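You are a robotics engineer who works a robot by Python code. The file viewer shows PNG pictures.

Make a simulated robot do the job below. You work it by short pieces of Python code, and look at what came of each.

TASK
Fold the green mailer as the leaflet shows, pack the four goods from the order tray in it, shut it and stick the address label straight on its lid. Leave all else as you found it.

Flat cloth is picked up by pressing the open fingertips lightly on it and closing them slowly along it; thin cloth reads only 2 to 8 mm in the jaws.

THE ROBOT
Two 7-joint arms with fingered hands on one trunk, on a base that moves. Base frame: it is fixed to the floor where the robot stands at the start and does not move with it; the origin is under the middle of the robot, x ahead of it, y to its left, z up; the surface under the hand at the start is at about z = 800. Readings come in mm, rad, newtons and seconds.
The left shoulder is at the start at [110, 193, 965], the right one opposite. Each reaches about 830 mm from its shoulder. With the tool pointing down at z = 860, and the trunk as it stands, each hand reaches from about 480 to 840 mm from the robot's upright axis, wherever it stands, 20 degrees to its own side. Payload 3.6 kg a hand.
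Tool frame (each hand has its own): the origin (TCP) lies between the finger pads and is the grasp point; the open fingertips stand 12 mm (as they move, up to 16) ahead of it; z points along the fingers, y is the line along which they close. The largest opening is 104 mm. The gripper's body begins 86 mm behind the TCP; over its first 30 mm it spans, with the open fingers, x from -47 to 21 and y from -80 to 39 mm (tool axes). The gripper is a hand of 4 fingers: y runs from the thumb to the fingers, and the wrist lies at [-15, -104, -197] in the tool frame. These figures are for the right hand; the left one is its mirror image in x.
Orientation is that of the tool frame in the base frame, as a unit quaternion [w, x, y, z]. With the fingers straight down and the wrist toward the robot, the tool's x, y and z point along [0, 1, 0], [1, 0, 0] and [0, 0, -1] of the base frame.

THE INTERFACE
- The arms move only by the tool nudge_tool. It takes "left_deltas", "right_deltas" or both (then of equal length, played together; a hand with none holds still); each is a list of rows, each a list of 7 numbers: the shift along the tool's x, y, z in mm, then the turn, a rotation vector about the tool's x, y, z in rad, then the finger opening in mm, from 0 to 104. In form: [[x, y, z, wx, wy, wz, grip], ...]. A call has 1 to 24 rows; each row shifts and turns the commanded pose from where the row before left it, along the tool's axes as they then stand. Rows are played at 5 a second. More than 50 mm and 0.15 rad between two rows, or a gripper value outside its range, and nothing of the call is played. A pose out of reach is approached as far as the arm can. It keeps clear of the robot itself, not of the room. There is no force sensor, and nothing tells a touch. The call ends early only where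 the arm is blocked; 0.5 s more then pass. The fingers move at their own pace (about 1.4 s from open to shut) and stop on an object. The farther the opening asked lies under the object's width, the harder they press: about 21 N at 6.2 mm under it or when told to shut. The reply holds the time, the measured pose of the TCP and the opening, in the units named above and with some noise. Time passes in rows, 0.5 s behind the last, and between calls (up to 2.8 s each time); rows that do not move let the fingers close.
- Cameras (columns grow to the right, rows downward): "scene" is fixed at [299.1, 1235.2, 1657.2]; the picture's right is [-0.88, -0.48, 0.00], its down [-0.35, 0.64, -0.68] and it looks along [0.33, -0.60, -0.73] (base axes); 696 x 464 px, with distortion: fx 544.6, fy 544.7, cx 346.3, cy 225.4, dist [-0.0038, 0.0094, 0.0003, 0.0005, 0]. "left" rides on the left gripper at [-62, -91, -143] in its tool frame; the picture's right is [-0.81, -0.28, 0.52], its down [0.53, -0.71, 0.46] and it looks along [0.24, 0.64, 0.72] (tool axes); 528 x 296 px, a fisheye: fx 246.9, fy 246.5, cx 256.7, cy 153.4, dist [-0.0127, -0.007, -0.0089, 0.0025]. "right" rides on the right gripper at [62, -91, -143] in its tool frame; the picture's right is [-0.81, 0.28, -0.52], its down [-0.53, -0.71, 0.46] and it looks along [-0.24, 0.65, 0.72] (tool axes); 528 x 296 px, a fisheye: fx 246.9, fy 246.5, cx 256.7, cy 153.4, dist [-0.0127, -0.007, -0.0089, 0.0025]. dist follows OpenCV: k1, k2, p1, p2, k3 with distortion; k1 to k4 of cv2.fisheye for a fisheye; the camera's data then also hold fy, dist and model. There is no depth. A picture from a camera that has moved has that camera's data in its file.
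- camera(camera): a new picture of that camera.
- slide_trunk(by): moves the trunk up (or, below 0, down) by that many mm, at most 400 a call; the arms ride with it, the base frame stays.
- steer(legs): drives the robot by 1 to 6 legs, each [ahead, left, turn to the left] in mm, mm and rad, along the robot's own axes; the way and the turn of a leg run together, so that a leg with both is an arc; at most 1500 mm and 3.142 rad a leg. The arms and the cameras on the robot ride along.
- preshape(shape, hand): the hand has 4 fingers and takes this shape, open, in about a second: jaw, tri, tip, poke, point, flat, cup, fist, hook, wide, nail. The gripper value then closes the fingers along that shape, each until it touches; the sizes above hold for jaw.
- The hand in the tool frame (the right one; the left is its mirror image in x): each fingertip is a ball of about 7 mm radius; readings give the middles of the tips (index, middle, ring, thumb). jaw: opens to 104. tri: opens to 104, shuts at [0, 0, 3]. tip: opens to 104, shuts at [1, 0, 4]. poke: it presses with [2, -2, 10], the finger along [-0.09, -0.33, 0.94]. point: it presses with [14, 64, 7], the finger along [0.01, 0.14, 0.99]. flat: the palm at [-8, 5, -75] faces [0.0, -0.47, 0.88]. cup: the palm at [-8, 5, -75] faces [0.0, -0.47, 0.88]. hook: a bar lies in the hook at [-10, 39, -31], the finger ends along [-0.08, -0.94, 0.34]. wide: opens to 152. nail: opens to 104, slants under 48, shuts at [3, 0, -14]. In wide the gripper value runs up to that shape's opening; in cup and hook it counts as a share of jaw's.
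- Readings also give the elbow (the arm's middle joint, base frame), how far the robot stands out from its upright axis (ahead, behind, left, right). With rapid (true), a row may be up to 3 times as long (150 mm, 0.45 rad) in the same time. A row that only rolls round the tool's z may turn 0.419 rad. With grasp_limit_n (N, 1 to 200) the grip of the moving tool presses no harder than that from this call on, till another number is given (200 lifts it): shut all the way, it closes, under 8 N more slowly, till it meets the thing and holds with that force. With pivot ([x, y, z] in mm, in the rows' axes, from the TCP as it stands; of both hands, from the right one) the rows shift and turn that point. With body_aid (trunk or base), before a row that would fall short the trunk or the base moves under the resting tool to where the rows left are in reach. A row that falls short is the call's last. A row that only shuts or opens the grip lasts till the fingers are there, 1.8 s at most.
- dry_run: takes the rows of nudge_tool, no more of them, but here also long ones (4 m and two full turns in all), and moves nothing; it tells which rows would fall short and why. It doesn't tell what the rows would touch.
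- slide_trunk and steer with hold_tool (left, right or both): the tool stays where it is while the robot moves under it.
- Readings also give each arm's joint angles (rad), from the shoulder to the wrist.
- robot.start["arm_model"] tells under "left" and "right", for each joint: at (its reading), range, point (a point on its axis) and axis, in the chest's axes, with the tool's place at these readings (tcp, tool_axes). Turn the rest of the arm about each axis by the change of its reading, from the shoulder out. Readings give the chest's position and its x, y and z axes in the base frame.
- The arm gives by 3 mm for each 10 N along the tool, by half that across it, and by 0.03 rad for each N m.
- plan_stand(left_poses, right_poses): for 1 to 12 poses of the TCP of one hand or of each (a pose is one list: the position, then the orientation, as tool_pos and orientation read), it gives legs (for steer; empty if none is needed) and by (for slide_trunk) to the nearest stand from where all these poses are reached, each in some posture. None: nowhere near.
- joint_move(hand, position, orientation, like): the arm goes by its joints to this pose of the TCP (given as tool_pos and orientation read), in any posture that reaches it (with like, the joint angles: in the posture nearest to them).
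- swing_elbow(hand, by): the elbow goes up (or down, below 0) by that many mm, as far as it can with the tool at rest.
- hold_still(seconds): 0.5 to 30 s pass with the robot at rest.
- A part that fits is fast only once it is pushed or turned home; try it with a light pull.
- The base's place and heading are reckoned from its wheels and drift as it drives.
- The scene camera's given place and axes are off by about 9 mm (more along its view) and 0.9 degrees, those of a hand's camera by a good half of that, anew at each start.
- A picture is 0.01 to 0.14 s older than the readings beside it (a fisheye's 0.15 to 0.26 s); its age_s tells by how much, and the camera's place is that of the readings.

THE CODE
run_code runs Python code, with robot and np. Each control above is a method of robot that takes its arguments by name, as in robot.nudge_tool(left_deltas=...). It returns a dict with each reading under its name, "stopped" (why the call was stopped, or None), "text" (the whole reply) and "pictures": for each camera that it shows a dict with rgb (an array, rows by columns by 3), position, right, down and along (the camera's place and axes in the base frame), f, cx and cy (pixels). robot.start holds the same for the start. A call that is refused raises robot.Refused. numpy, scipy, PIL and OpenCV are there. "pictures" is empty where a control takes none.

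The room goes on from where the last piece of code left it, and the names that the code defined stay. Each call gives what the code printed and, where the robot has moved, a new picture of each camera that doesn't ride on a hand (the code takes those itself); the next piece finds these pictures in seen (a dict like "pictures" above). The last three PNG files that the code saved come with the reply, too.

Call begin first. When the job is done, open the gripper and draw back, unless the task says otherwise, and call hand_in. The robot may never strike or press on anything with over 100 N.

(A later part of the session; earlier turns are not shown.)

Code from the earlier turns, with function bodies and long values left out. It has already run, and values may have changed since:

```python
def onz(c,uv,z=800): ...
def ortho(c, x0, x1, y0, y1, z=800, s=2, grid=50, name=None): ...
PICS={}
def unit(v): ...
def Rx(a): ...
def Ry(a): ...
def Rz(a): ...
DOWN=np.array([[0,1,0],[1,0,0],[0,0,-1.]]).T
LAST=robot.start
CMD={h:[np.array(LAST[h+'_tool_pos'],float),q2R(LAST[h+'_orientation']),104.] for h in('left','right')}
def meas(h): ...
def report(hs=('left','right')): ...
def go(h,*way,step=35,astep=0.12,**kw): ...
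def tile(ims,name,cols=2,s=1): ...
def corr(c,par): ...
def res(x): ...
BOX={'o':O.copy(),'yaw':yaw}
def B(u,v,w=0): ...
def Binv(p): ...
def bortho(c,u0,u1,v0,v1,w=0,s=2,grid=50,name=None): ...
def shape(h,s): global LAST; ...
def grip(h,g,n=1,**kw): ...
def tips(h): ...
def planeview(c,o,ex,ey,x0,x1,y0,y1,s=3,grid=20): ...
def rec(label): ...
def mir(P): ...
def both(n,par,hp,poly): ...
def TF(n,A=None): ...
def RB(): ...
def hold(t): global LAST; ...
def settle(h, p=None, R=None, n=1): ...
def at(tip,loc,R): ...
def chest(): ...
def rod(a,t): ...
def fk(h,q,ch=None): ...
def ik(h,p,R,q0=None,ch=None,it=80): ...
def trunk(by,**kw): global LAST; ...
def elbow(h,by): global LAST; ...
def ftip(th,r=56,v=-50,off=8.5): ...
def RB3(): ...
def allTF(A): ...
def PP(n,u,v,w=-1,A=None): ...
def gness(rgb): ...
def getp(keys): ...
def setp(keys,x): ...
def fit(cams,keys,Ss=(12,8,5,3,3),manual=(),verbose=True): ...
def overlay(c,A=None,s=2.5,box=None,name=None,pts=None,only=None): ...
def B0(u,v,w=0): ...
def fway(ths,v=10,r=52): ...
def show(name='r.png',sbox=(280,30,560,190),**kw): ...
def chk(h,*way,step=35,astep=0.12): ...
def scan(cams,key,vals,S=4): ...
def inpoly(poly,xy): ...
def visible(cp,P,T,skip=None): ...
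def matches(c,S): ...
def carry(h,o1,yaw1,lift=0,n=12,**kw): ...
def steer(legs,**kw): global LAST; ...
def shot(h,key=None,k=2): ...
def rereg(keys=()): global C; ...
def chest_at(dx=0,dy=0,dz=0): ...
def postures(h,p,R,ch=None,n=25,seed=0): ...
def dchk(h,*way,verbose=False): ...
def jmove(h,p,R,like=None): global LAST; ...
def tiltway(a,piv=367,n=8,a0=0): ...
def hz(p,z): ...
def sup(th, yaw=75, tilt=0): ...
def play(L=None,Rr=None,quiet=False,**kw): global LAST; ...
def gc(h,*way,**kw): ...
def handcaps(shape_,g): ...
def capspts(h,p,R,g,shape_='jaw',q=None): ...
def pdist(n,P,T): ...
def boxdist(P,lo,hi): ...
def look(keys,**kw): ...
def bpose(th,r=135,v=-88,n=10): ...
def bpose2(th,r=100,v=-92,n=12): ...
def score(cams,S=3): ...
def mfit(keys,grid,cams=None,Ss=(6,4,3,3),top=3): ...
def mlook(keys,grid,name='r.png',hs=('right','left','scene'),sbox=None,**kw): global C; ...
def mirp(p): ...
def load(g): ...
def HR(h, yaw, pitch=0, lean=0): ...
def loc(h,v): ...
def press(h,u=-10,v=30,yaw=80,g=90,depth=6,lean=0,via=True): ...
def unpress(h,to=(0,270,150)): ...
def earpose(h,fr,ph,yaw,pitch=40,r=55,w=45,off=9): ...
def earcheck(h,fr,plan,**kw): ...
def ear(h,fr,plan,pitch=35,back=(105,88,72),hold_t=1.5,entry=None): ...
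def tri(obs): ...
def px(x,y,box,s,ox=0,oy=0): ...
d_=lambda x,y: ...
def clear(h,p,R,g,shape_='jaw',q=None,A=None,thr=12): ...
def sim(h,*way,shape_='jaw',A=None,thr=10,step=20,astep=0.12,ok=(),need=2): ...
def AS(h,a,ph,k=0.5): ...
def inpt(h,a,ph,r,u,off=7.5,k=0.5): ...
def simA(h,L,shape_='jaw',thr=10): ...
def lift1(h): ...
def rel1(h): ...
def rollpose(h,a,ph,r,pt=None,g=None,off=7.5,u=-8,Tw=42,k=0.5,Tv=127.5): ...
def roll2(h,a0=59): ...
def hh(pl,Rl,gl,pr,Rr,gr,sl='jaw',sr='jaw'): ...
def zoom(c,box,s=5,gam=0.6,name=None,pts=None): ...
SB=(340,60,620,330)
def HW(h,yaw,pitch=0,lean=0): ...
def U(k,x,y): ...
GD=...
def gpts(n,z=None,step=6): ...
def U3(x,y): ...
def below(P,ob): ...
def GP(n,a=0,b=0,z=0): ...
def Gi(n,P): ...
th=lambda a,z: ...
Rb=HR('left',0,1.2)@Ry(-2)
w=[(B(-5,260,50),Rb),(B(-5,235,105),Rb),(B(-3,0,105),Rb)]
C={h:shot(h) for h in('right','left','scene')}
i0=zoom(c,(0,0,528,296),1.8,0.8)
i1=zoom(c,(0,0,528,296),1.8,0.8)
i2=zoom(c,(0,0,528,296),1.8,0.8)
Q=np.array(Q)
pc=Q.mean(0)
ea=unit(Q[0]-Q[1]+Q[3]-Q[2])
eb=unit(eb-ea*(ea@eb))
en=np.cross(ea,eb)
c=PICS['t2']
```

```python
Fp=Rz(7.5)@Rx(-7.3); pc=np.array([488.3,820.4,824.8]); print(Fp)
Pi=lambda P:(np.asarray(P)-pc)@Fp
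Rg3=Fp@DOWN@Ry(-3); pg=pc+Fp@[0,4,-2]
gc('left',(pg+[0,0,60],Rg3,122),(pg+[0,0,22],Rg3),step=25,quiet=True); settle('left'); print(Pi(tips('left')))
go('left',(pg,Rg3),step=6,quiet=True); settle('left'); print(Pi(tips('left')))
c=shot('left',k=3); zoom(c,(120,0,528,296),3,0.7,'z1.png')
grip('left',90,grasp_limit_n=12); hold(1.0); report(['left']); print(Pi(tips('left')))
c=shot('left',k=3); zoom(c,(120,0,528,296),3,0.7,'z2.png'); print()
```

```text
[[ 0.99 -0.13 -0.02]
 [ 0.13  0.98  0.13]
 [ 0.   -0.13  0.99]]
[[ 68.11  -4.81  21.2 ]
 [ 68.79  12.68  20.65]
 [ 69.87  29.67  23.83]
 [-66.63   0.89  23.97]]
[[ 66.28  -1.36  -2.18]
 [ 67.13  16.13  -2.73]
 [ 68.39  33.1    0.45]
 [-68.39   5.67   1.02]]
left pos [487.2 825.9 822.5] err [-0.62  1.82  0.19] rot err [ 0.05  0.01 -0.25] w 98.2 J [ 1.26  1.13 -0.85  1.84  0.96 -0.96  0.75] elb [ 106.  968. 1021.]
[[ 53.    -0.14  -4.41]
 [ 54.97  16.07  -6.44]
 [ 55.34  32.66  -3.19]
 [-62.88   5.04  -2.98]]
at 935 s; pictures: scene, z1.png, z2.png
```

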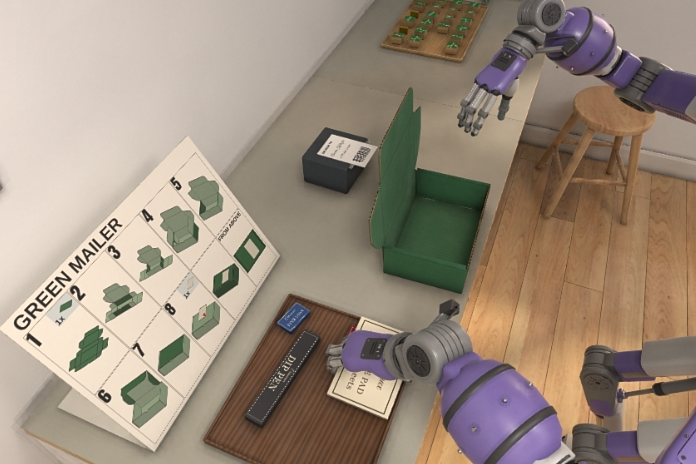

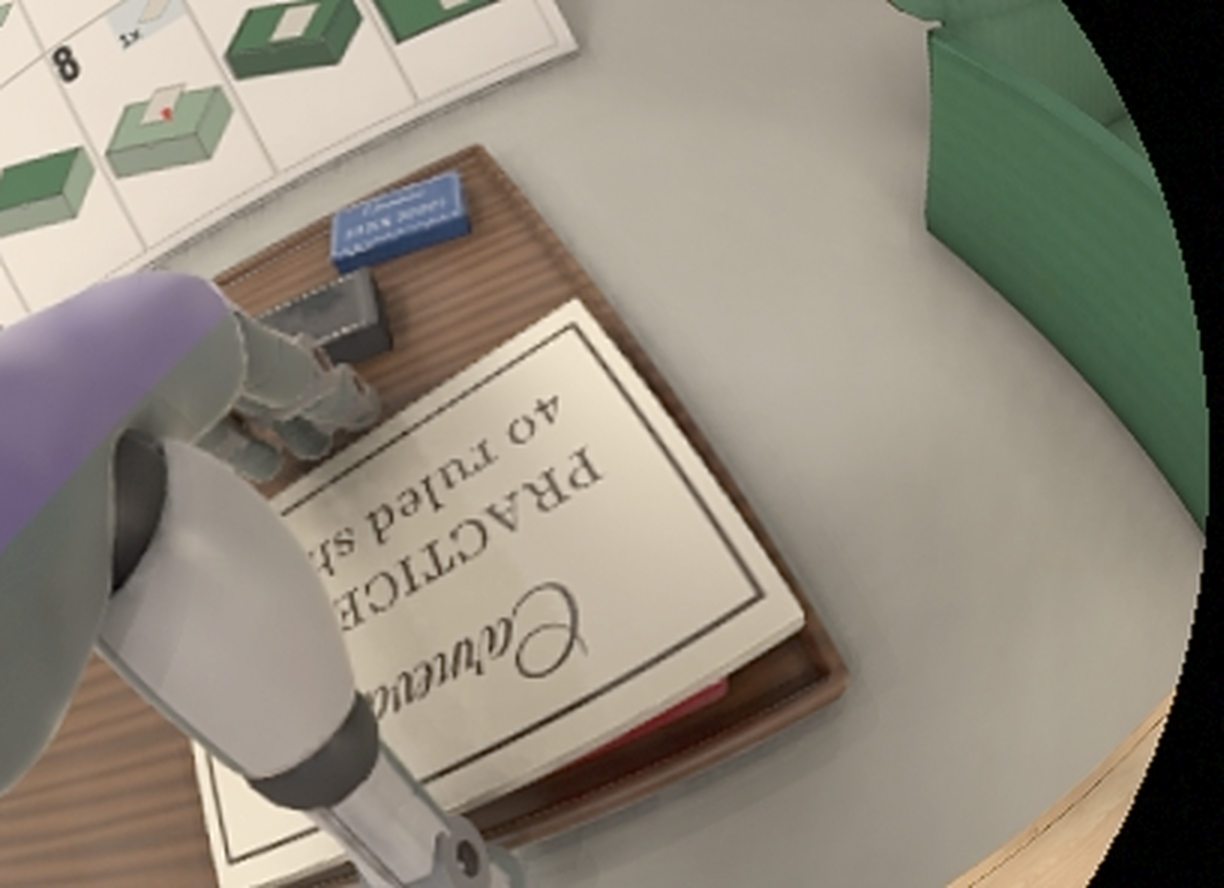

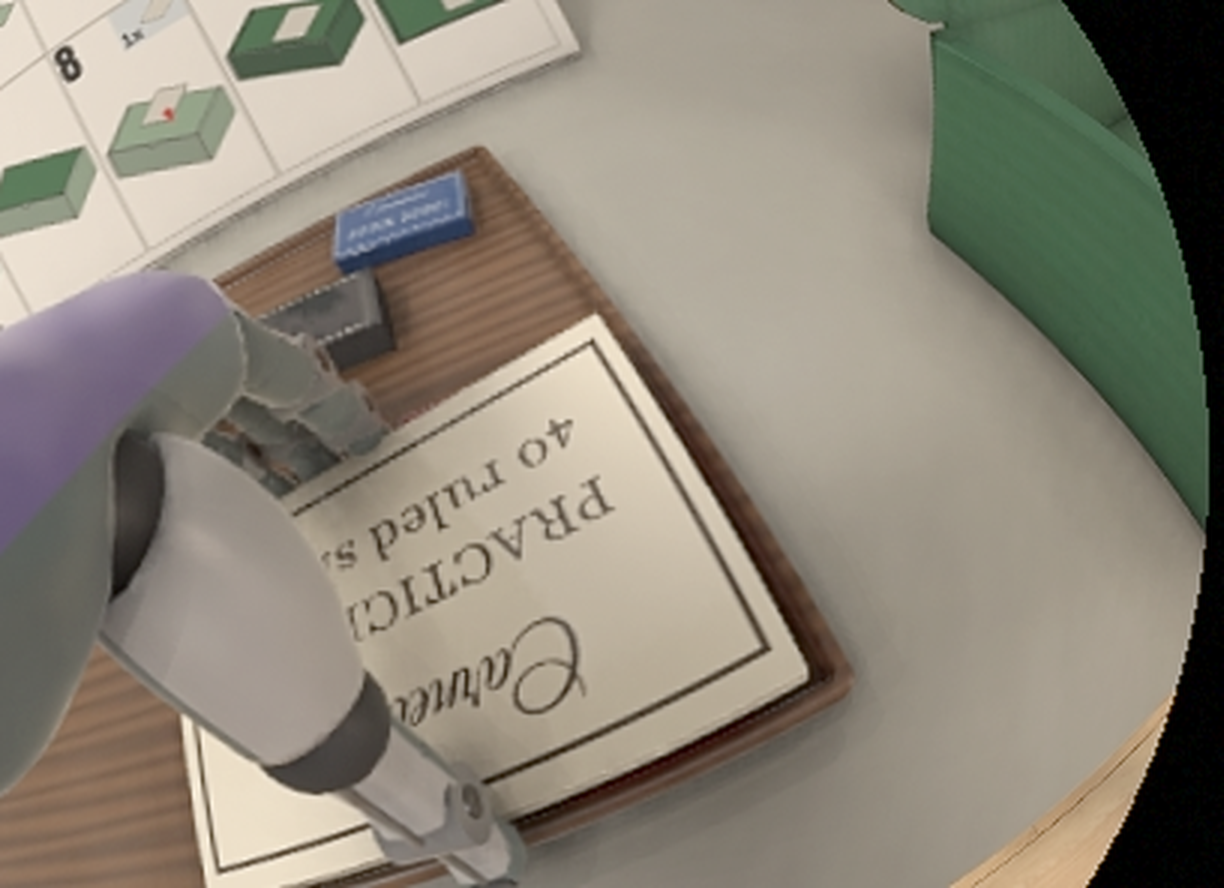

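```python
Rb=HR('left',0,0)@Ry(-3)
go('left',(CMD['left'][0]+[0,0,12],None),(CMD['left'][0]+[0,0,24],Rb),step=4,astep=0.04); print(LAST['left_fingertips'])
c=shot('left',k=3); z1=zoom(c,(150,40,480,296),3,0.7)
hold(3); print(LAST['left_fingertips'],LAST['left_width'])
c=shot('left','p6',k=3); tile([z1,zoom(c,(150,40,480,296),3,0.7)],'z1.png')
```

```text
left pos [488.6 825.8 845.3] err [ 0.78  1.72 -1.01] rot err [ 0.09 -0.13 -0.6 ] w 98.7 J [ 1.33  1.11 -0.86  1.9   0.86 -1.13  0.78] elb [ 123.  965. 1028.]
[[-5.6, 53.4, 3.1], [11.0, 56.1, 4.6], [27.2, 57.2, 0.8], [0.4, -61.0, 1.5]]
[[-7.3, 53.2, 4.2], [11.6, 55.4, 3.9], [27.2, 57.2, 0.8], [0.8, -61.8, 0.7]] 97.8
at 940 s; pictures: scene, z1.png
```

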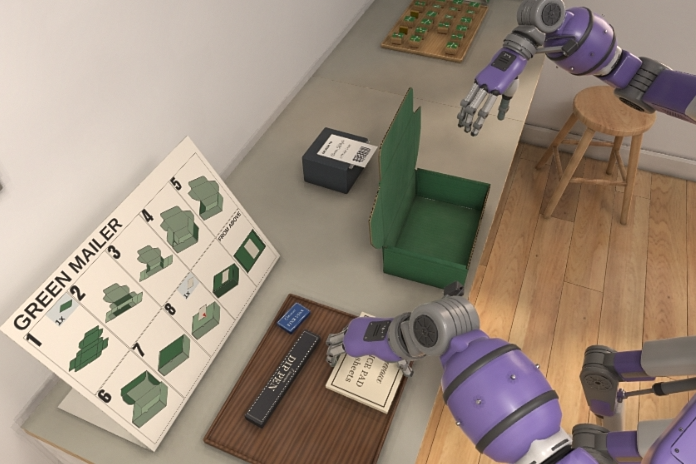

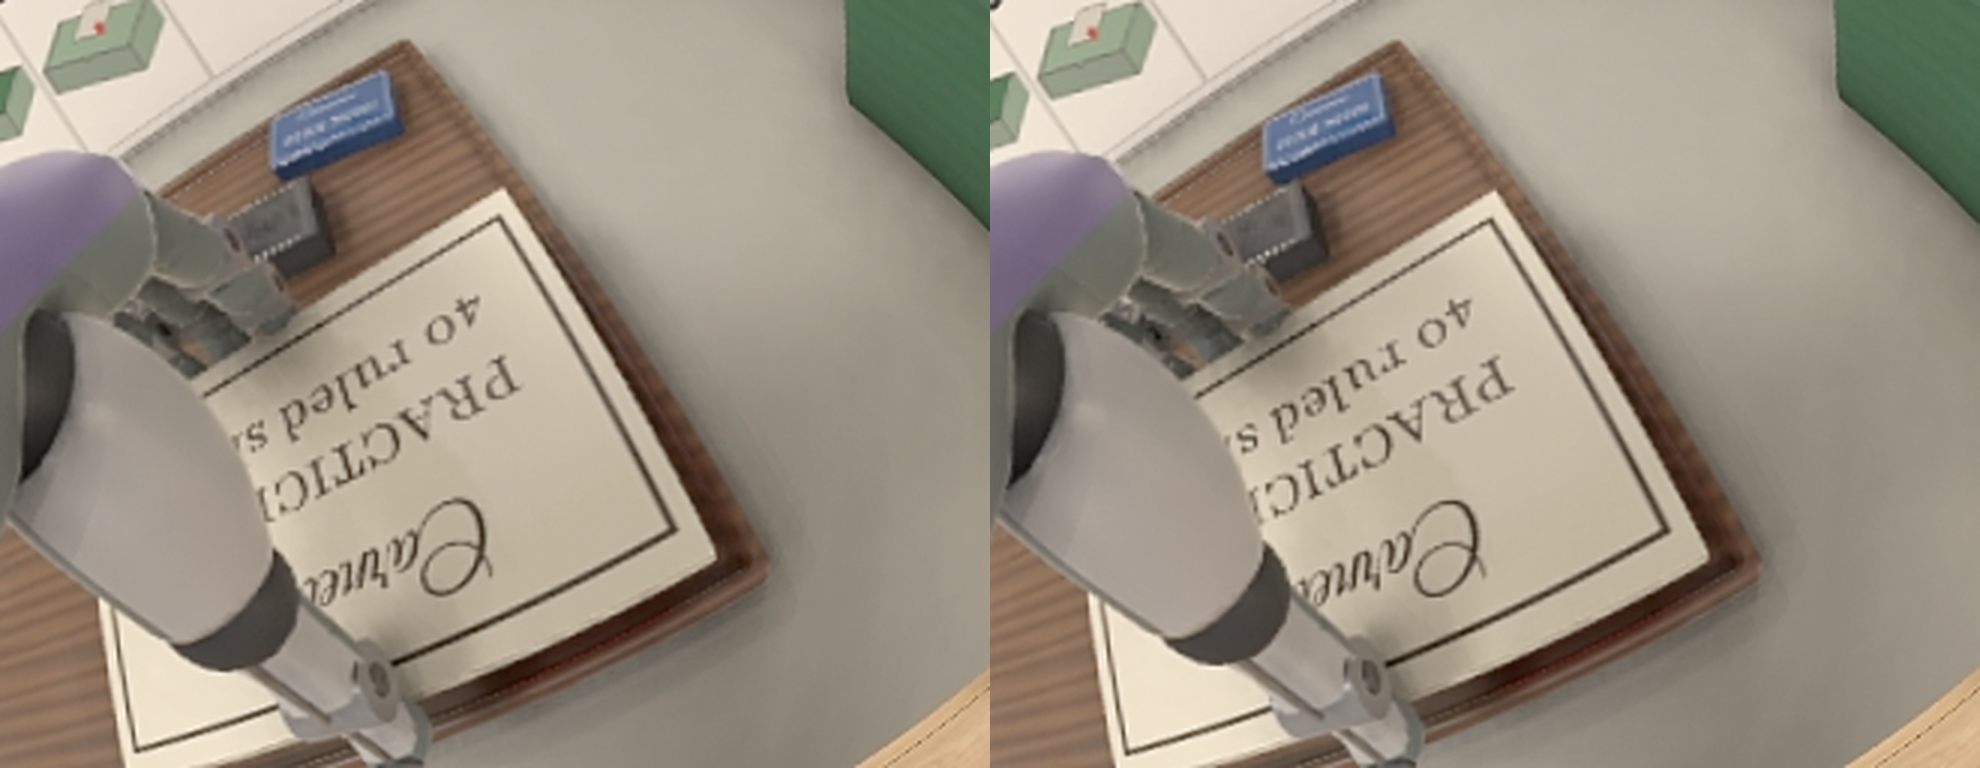

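```python
c=PICS['p6']; p,R=meas('left'); Rq=RB()
cs_=[onz(c,((x+.5)/3-.5+150,(y+.5)/3-.5+40),p[2]+1.5)[0] for x,y in((506,190),(717,553))]
print([((q-p)@Rq).round(1) for q in cs_])
w=[(B(-3,255,60),Rb),(B(-3,235,105),Rb),(B(0,4,105),Rb)]
assert dchk('left',*w,(B(4,4,12),Rb))
go('left',*w,step=16,astep=0.05); print(LAST['left_width'])
C={h:shot(h) for h in('right','left','scene')}; show(sbox=SB); print(Binv(tips('left')))
```

```text
[array([ 48.7, -81.9,   1.5]), array([-61.6, -74.5,   1.5])]
left pos [500.1 495.8 906.1] err [-2.6  -1.78 -1.2 ] rot err [ 0.1  -0.29 -0.59] w 97.7 J [ 1.67  0.24 -1.14  1.84  0.55 -1.78  1.27] elb [300. 764. 999.]
97.7
[[ 50.74  -3.74 100.77]
 [ 52.72  13.4   99.6 ]
 [ 53.47  28.86 102.31]
 [-65.1    3.93 103.24]]
at 946 s; pictures: scene, r.png
```

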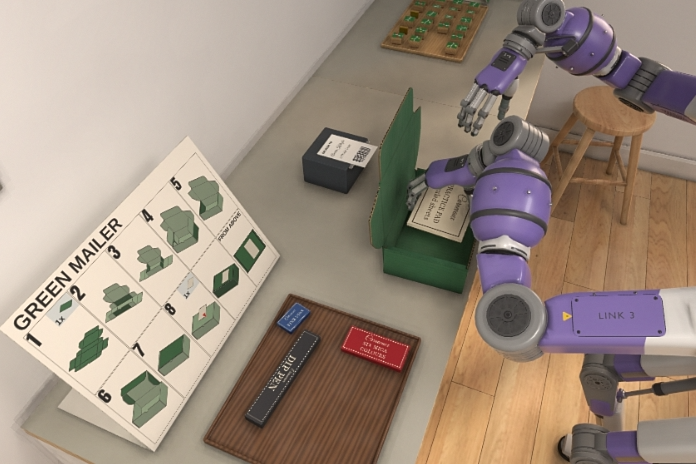

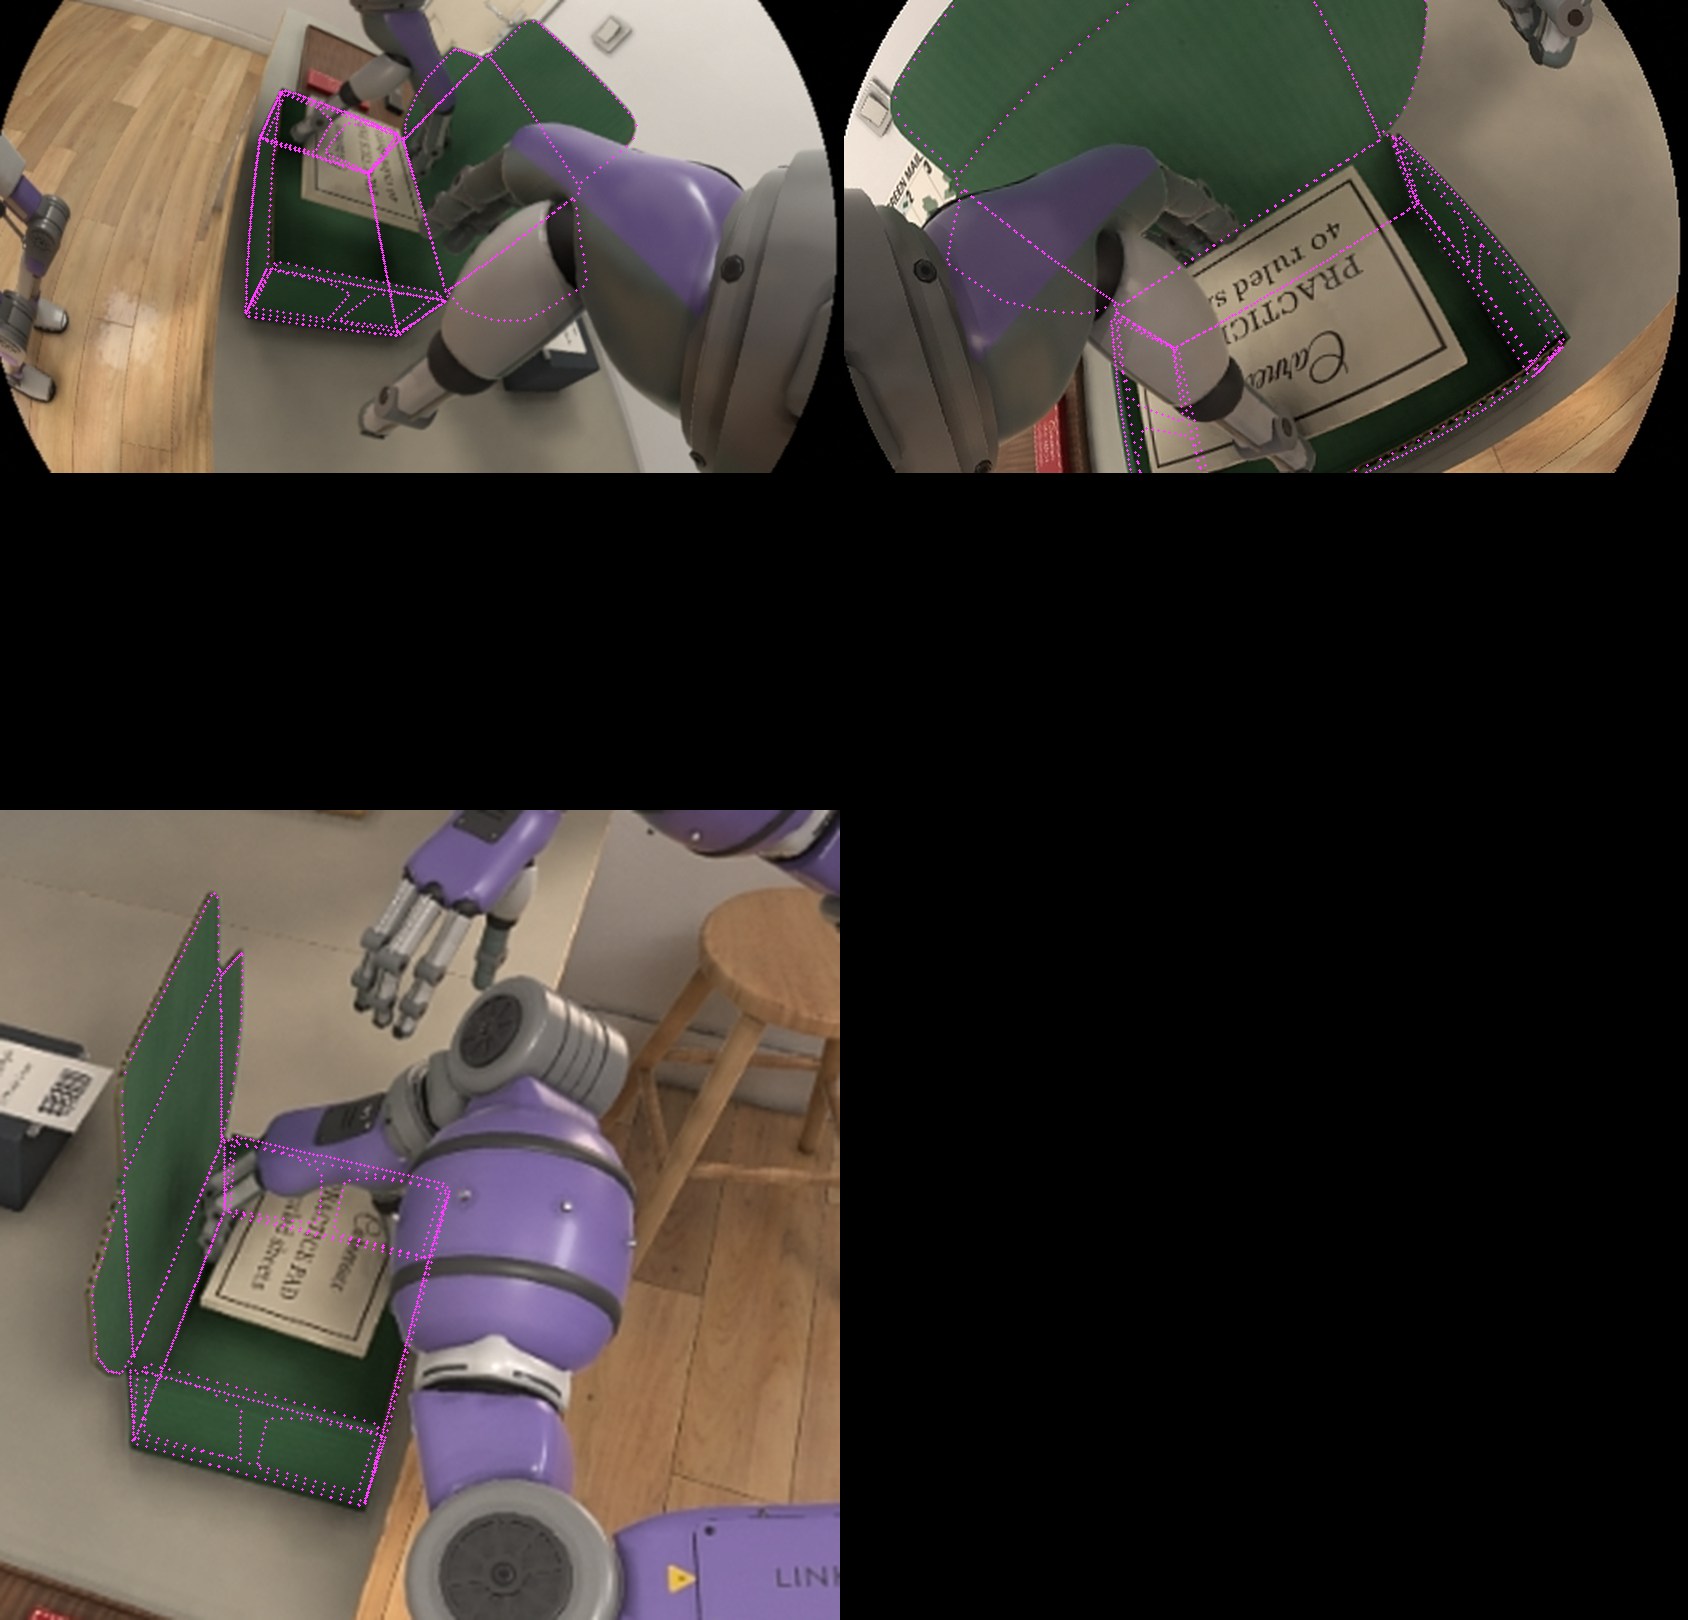

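```python
Rb=HR('left',-3,0)@Ry(-3)
go('left',(B(5,4,100),Rb),quiet=True); settle('left'); print(Binv(tips('left')))
go('left',(B(5,4,30),Rb),step=12,quiet=True); print(Binv(tips('left')))
go('left',(B(5,4,12),Rb),step=5); print(Binv(tips('left')))
grip('left',110); hold(0.5); print(Binv(tips('left')))
go('left',(B(5,4,30),Rb),step=6,quiet=True); go('left',(B(2,4,110),Rb,90),step=20,quiet=True)
gc('left',(B(-15,150,140),HR('left',30,0)),quiet=True)
mlook(['x','y','yaw','front','back'],{'yaw':[BOX['yaw']]},sbox=SB)
```

```text
[[ 58.71   1.96  95.89]
 [ 59.59  19.19  94.71]
 [ 59.36  34.66  97.42]
 [-57.38   2.23  98.54]]
[[ 58.91   2.67  25.39]
 [ 59.82  19.9   24.21]
 [ 58.15  36.48  26.45]
 [-56.7    3.67  27.11]]
left pos [507.6 500.  814.7] err [-0.05  1.74  0.4 ] rot err [ 0.27 -0.34 -0.1 ] w 97.5 J [ 1.53  0.26 -1.24  1.74  0.39 -1.62  1.34] elb [280. 763. 960.]
[[ 59.03   2.69   9.44]
 [ 59.71  19.18   7.85]
 [ 58.31  36.49  10.6 ]
 [-56.59   3.85  10.82]]
[[ 60.93   1.96   8.24]
 [ 66.63  19.01   8.17]
 [ 63.59  36.46  11.34]
 [-58.42   1.43  10.39]]
{'x': 506.9, 'y': 496.8, 'yaw': 7.3, 'front': 86.4, 'back': 85.0} med 0.9 inl 493 {'base': 156, 'front': 172, 'back': 20, 'lid': 13, 'tuck': 99, 'earFL': 21, 'earFR': 20, 'earBL': 27, 'earBR': 13, 'dustL': 66, 'sideL': 117, 'sideR': 90, 'spineL': 25, 'dustR': 32, 'spineR': 45, 'innerL': 5}
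at 956 s; pictures: scene, r.png
```

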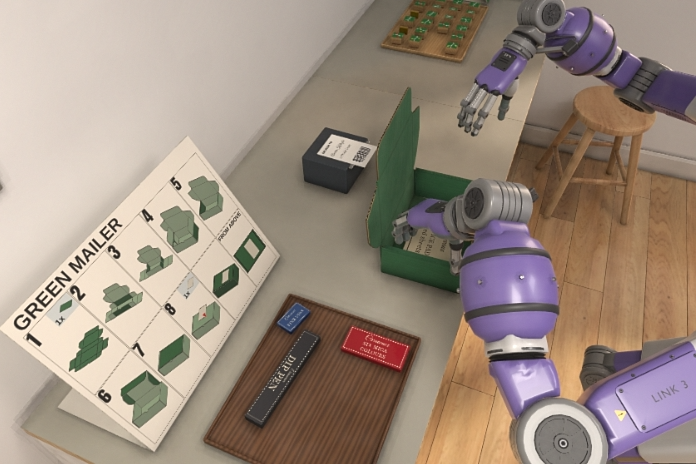

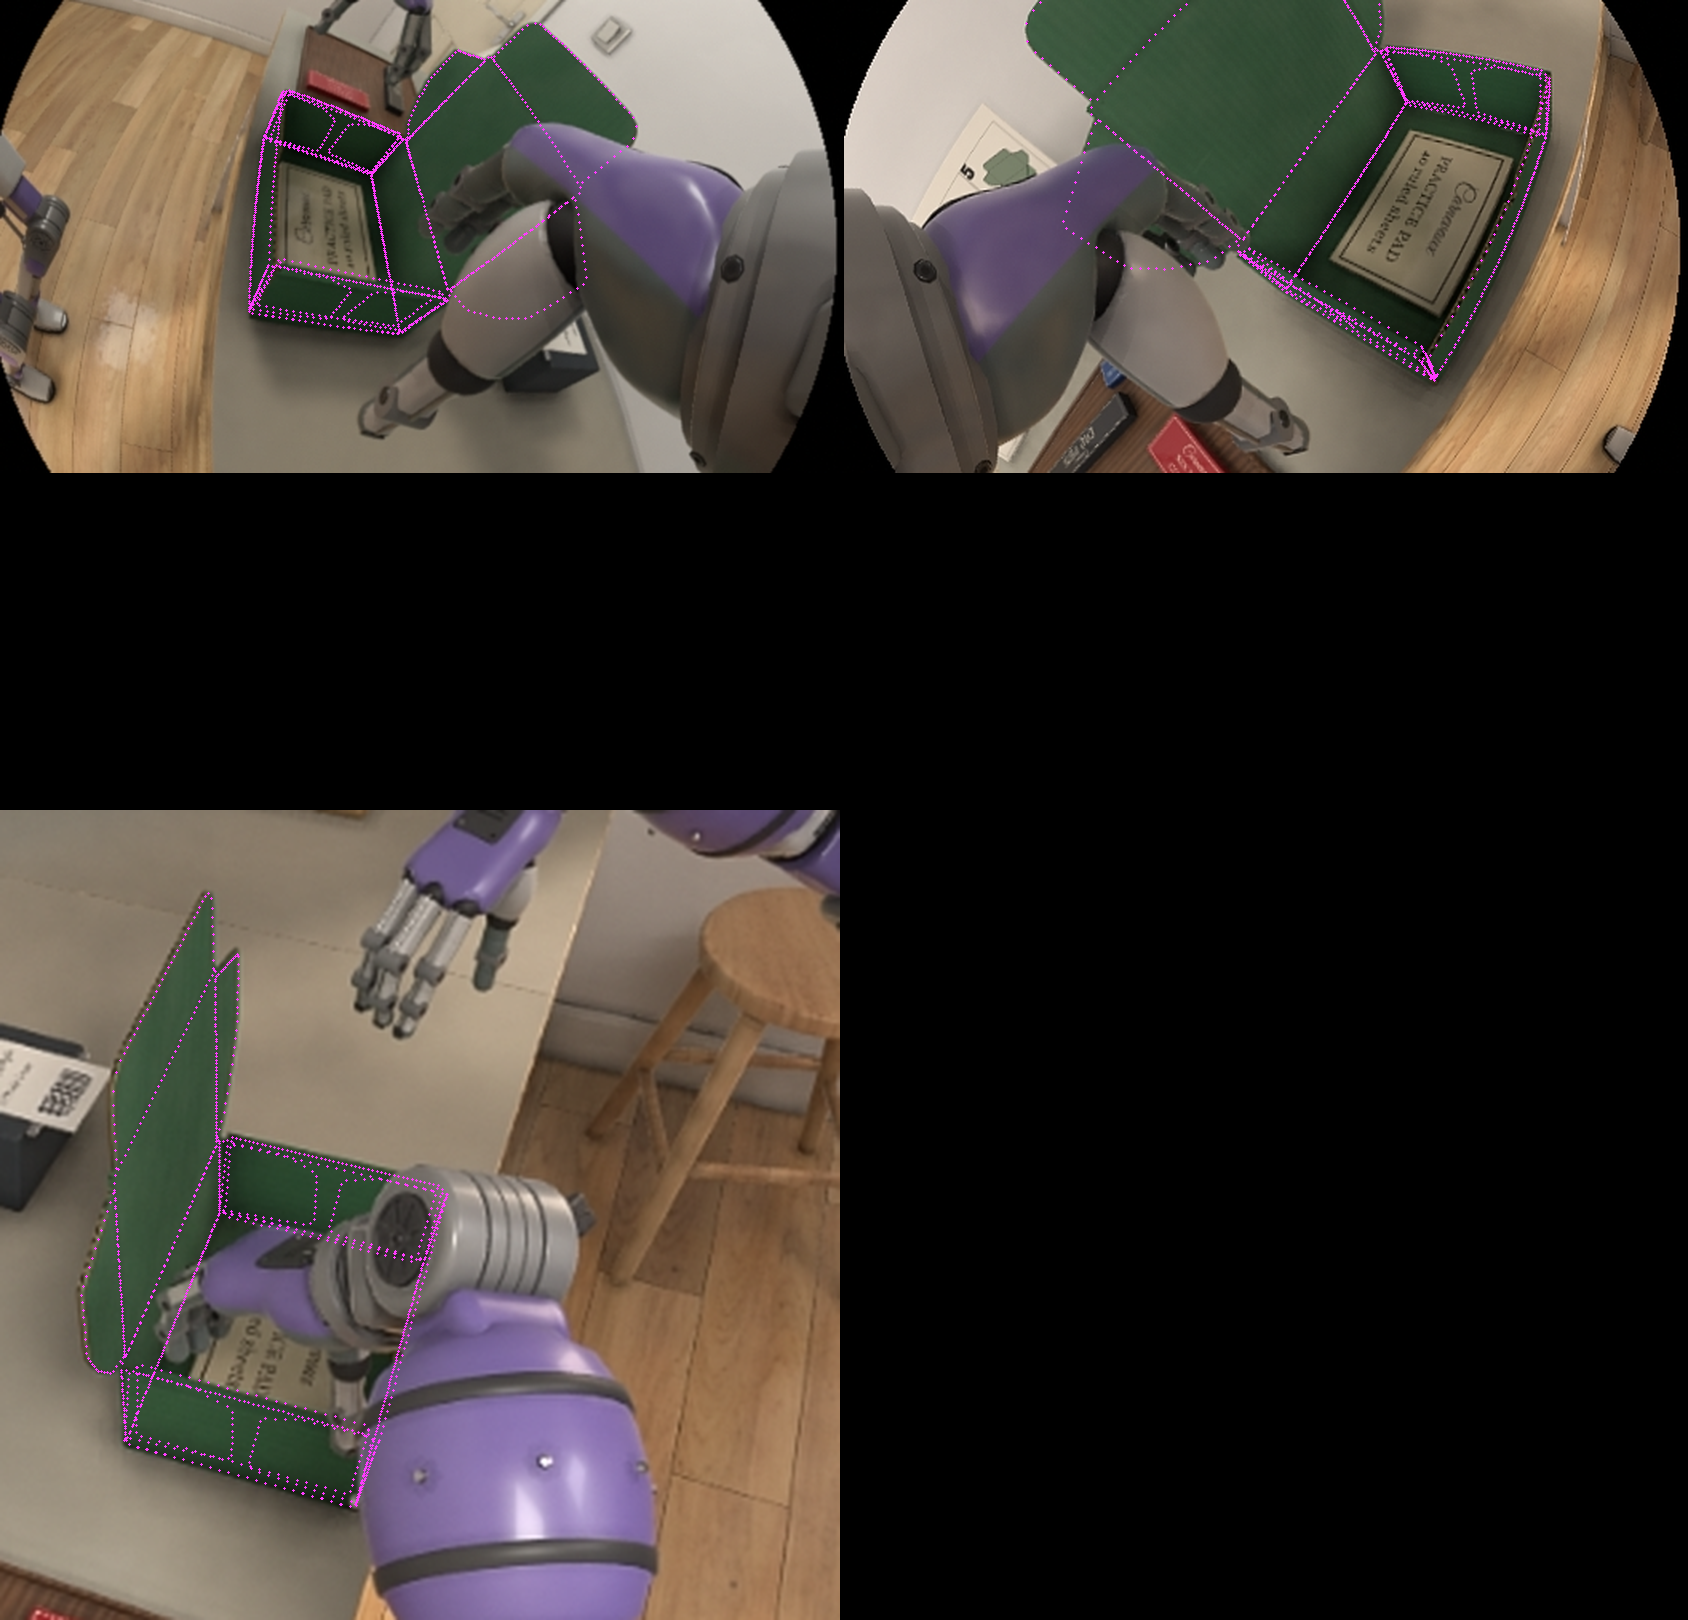

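```python
gc('left',((480,880,930),HW('left',25,-5)),quiet=True); shape('left','jaw'); hold(0.7)
c=shot('left','t0',k=4); i0=ortho(c,420,700,730,1010,z=818.5,s=3.4,grid=25)
gc('left',((560,960,920),HW('left',35,-10)),quiet=True); hold(0.5); c=shot('left','t1',k=4); i1=ortho(c,420,700,730,1010,z=818.5,s=3.4,grid=25)
tile([i0,i1],'z1.png')
```

```text
at 961 s; pictures: scene, z1.png
```

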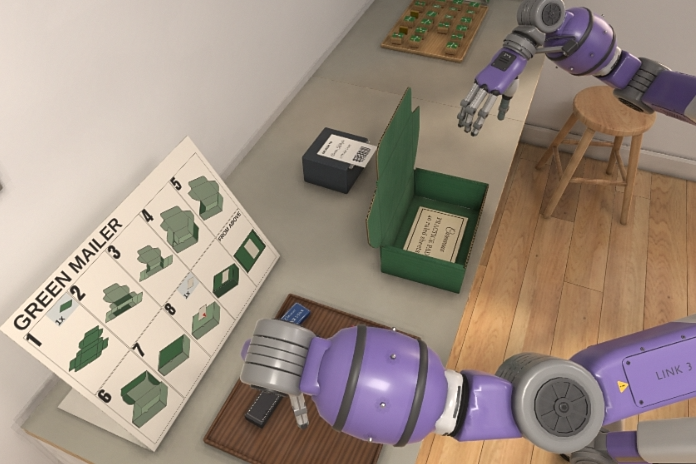

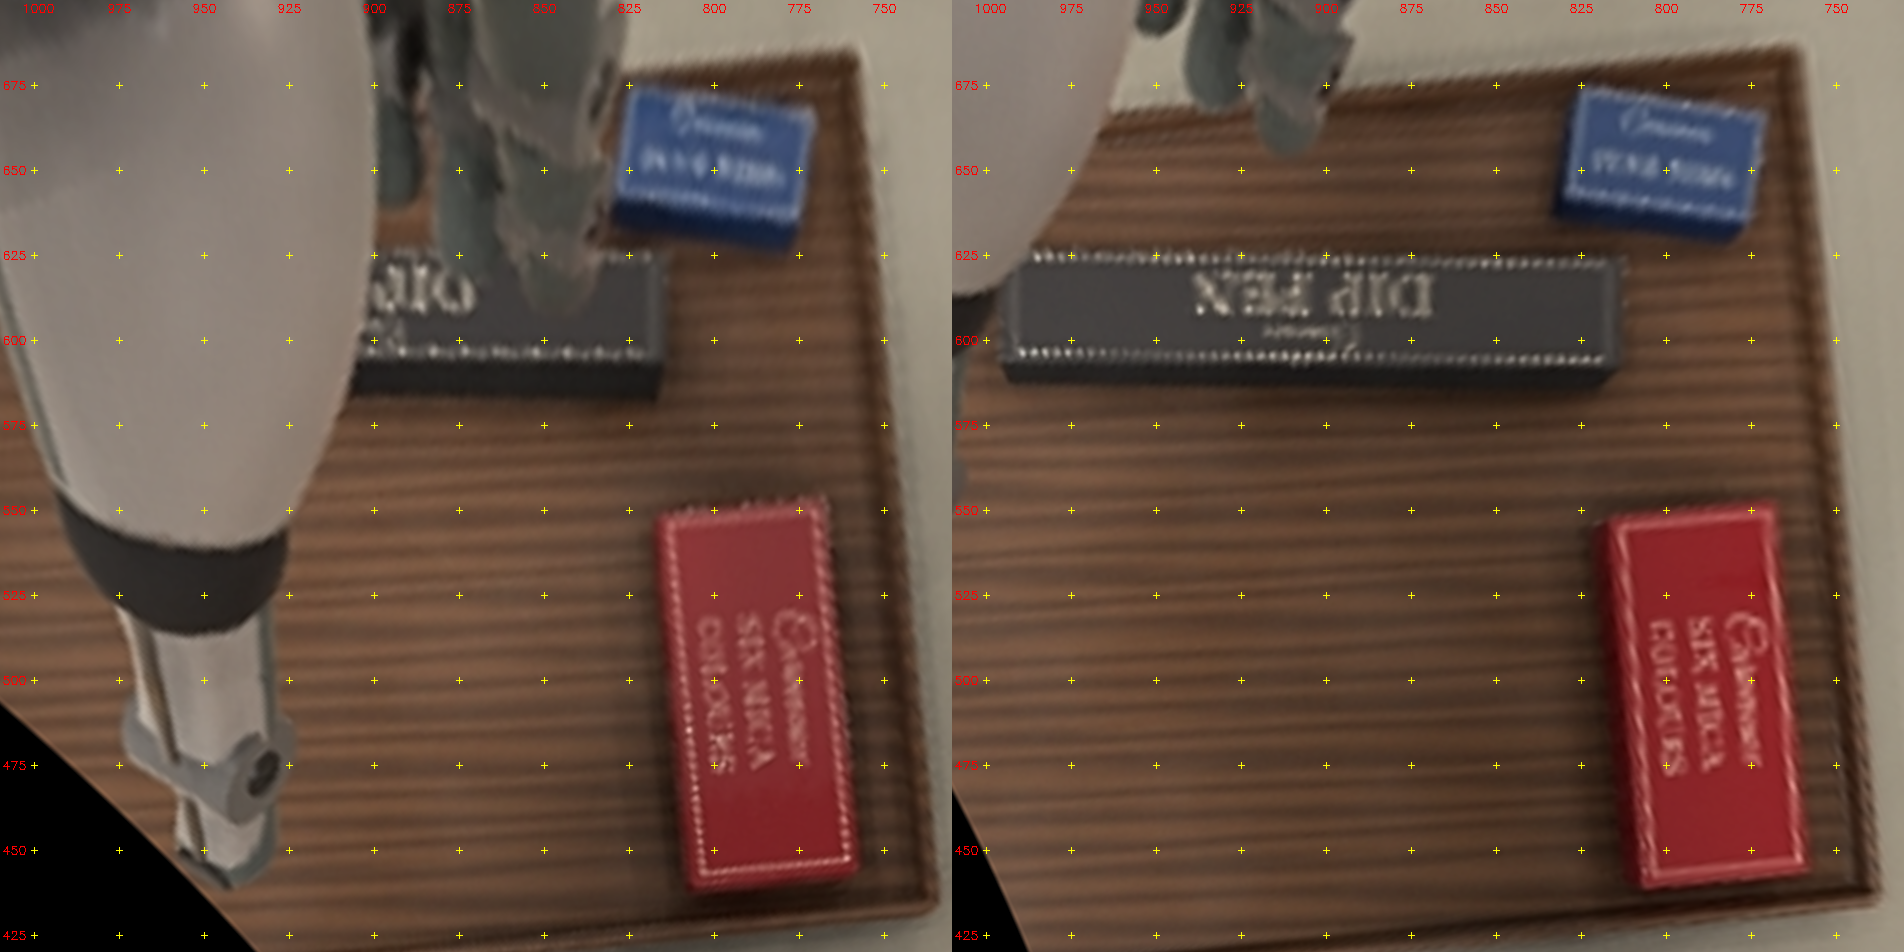

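```python
GD['red'].update(c=(496,787),yaw=5,top=818.5,bot=806.3); GD['black'].update(c=(608,904),yaw=-0.6,top=820.5,bot=806.3); GD['blue'].update(c=(654.5,799.5),yaw=-8,top=816.5,bot=806.3)
Rg=HW('left',85,0.5)@Ry(-3)
gc('left',(GP('red',-4,2,900),Rg,60),(GP('red',-4,2,840),Rg),quiet=True); settle('left'); print(Gi('red',tips('left')))
go('left',(GP('red',-4,2,818),Rg),step=6,quiet=True); settle('left'); print(Gi('red',tips('left')))
grip('left',20,grasp_limit_n=12); hold(0.8); report(['left']); print(Gi('red',tips('left')))
go('left',(CMD['left'][0]+[0,0,22],None),step=5); hold(1); print(LAST['left_fingertips'])
c=shot('left','p7',k=3); zoom(c,(120,0,528,296),3,0.7,'z1.png'); print()
```

```text
[[-10.23 -34.29 835.75]
 [  7.18 -35.01 835.34]
 [ 23.79 -34.8  839.08]
 [ -3.06  41.11 836.75]]
[[ -9.09 -36.3  814.82]
 [  8.18 -35.73 813.91]
 [ 24.93 -36.81 818.15]
 [ -1.93  39.1  815.67]]
left pos [493.5 787.3 818.6] err [ 1.66 -1.34  0.6 ] rot err [ 0.17  0.01 -0.06] w 44.2 J [ 1.53  0.73 -0.81  1.13  1.69 -1.57 -1.33] elb [220. 898. 999.]
[[ -9.44 -27.8  814.32]
 [  8.51 -28.32 814.69]
 [ 25.56 -28.72 817.2 ]
 [ -3.28  31.4  815.56]]
left pos [492.4 787.5 841.3] err [ 0.56 -1.14  1.3 ] rot err [ 0.17  0.01 -0.06] w 44.2 J [ 1.55  0.74 -0.8   1.16  1.7  -1.61 -1.29] elb [ 220.  904. 1006.]
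[[-6.7, 28.3, 4.8], [11.3, 29.0, 4.0], [28.1, 29.2, 0.1], [-0.7, -30.9, 2.9]]
at 970 s; pictures: scene, z1.png
```

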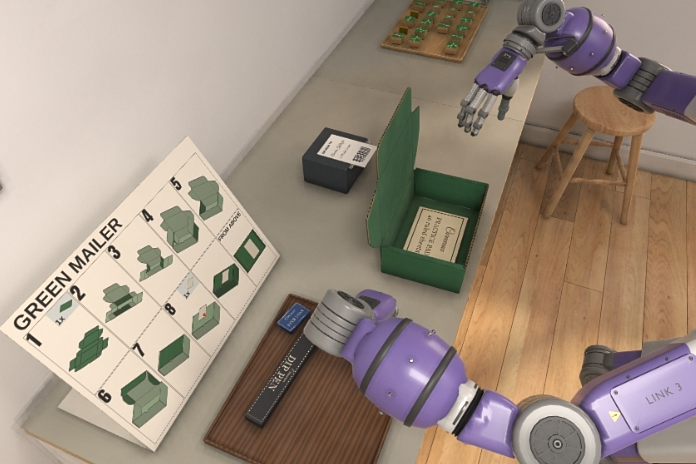

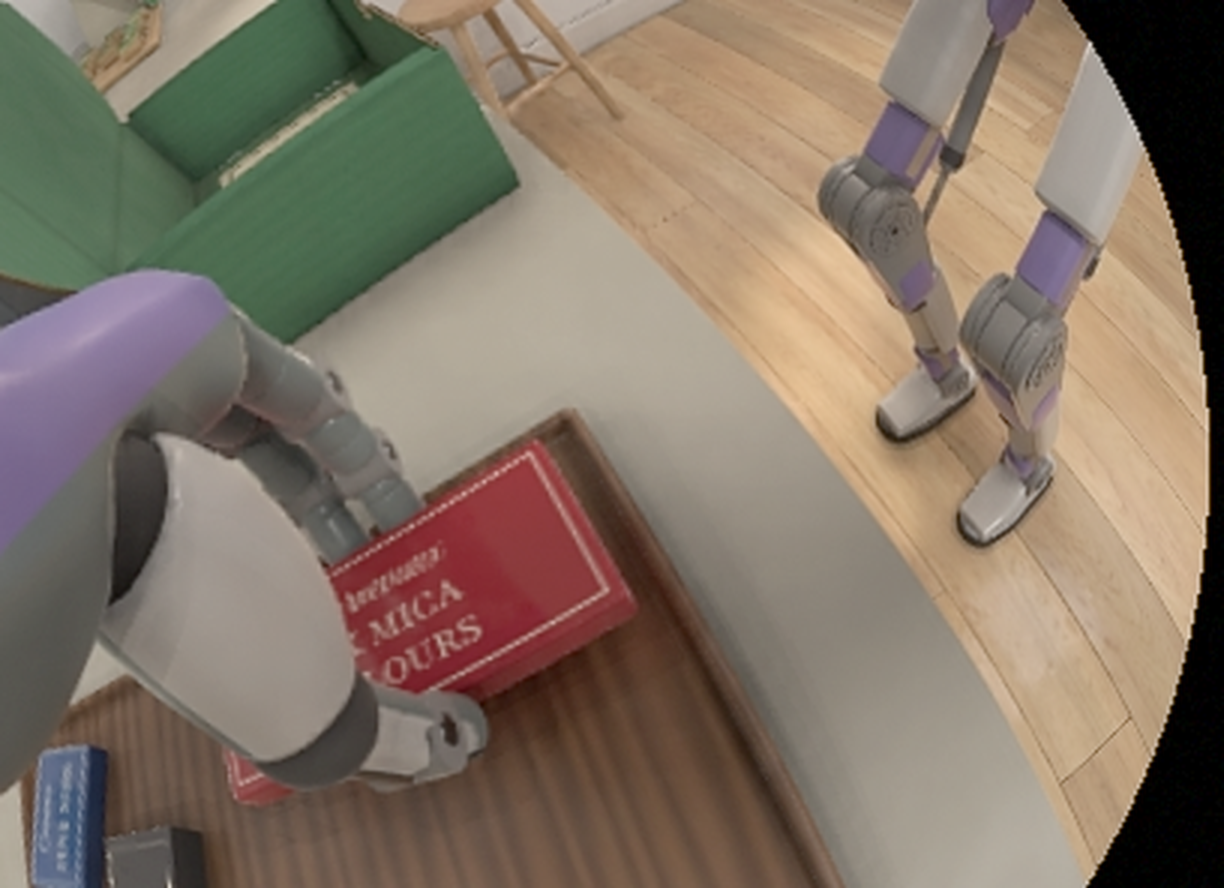

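```python
Rb=HR('left',0,0.5)@Ry(-3)
w=[(B(0,270,60),HR('left',45,0.5)@Ry(-3)),(B(0,225,108),Rb),(B(6,24,108),Rb)]
assert dchk('left',*w,(B(6,24,21),Rb))
go('left',*w,step=18,astep=0.08); assert LAST['left_width']>38
settle('left'); go('left',(B(6,24,35),Rb),step=15,quiet=True); go('left',(B(6,24,21),Rb),step=5); print(Binv(tips('left')))
grip('left',62); hold(0.5)
go('left',(B(6,24,40),Rb),step=8,quiet=True); go('left',(B(2,24,110),Rb),step=25,quiet=True)
gc('left',(B(-15,150,140),HR('left',30,0)),quiet=True)
mlook(['x','y','yaw','front','back'],{'yaw':[BOX['yaw']]},sbox=SB)
```

```text
left pos [509.4 522.2 912.4] err [-0.35  0.79  2.1 ] rot err [-0.27 -0.13  0.32] w 43.3 J [ 1.61  0.28 -1.03  1.85  0.51 -1.78  1.17] elb [291. 776. 986.]
left pos [512.4 521.2 823. ] err [ 2.65 -0.21 -0.3 ] rot err [ 0.05 -0.12 -0.25] w 42.8 J [ 1.49  0.31 -1.15  1.78  0.39 -1.59  1.2 ] elb [268. 782. 954.]
[[ 37.21  17.03  17.33]
 [ 36.09  34.22  16.53]
 [ 37.83  50.41  19.92]
 [-23.37  23.05  17.67]]
{'x': 507.0, 'y': 494.8, 'yaw': 7.7, 'front': 87.7, 'back': 84.9} med 0.63 inl 565 {'base': 151, 'front': 162, 'back': 20, 'lid': 13, 'tuck': 100, 'earFL': 14, 'earFR': 12, 'earBL': 24, 'earBR': 13, 'dustL': 66, 'sideL': 105, 'sideR': 88, 'spineL': 25, 'dustR': 32, 'spineR': 42, 'innerL': 5}
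at 986 s; pictures: scene, r.png
```

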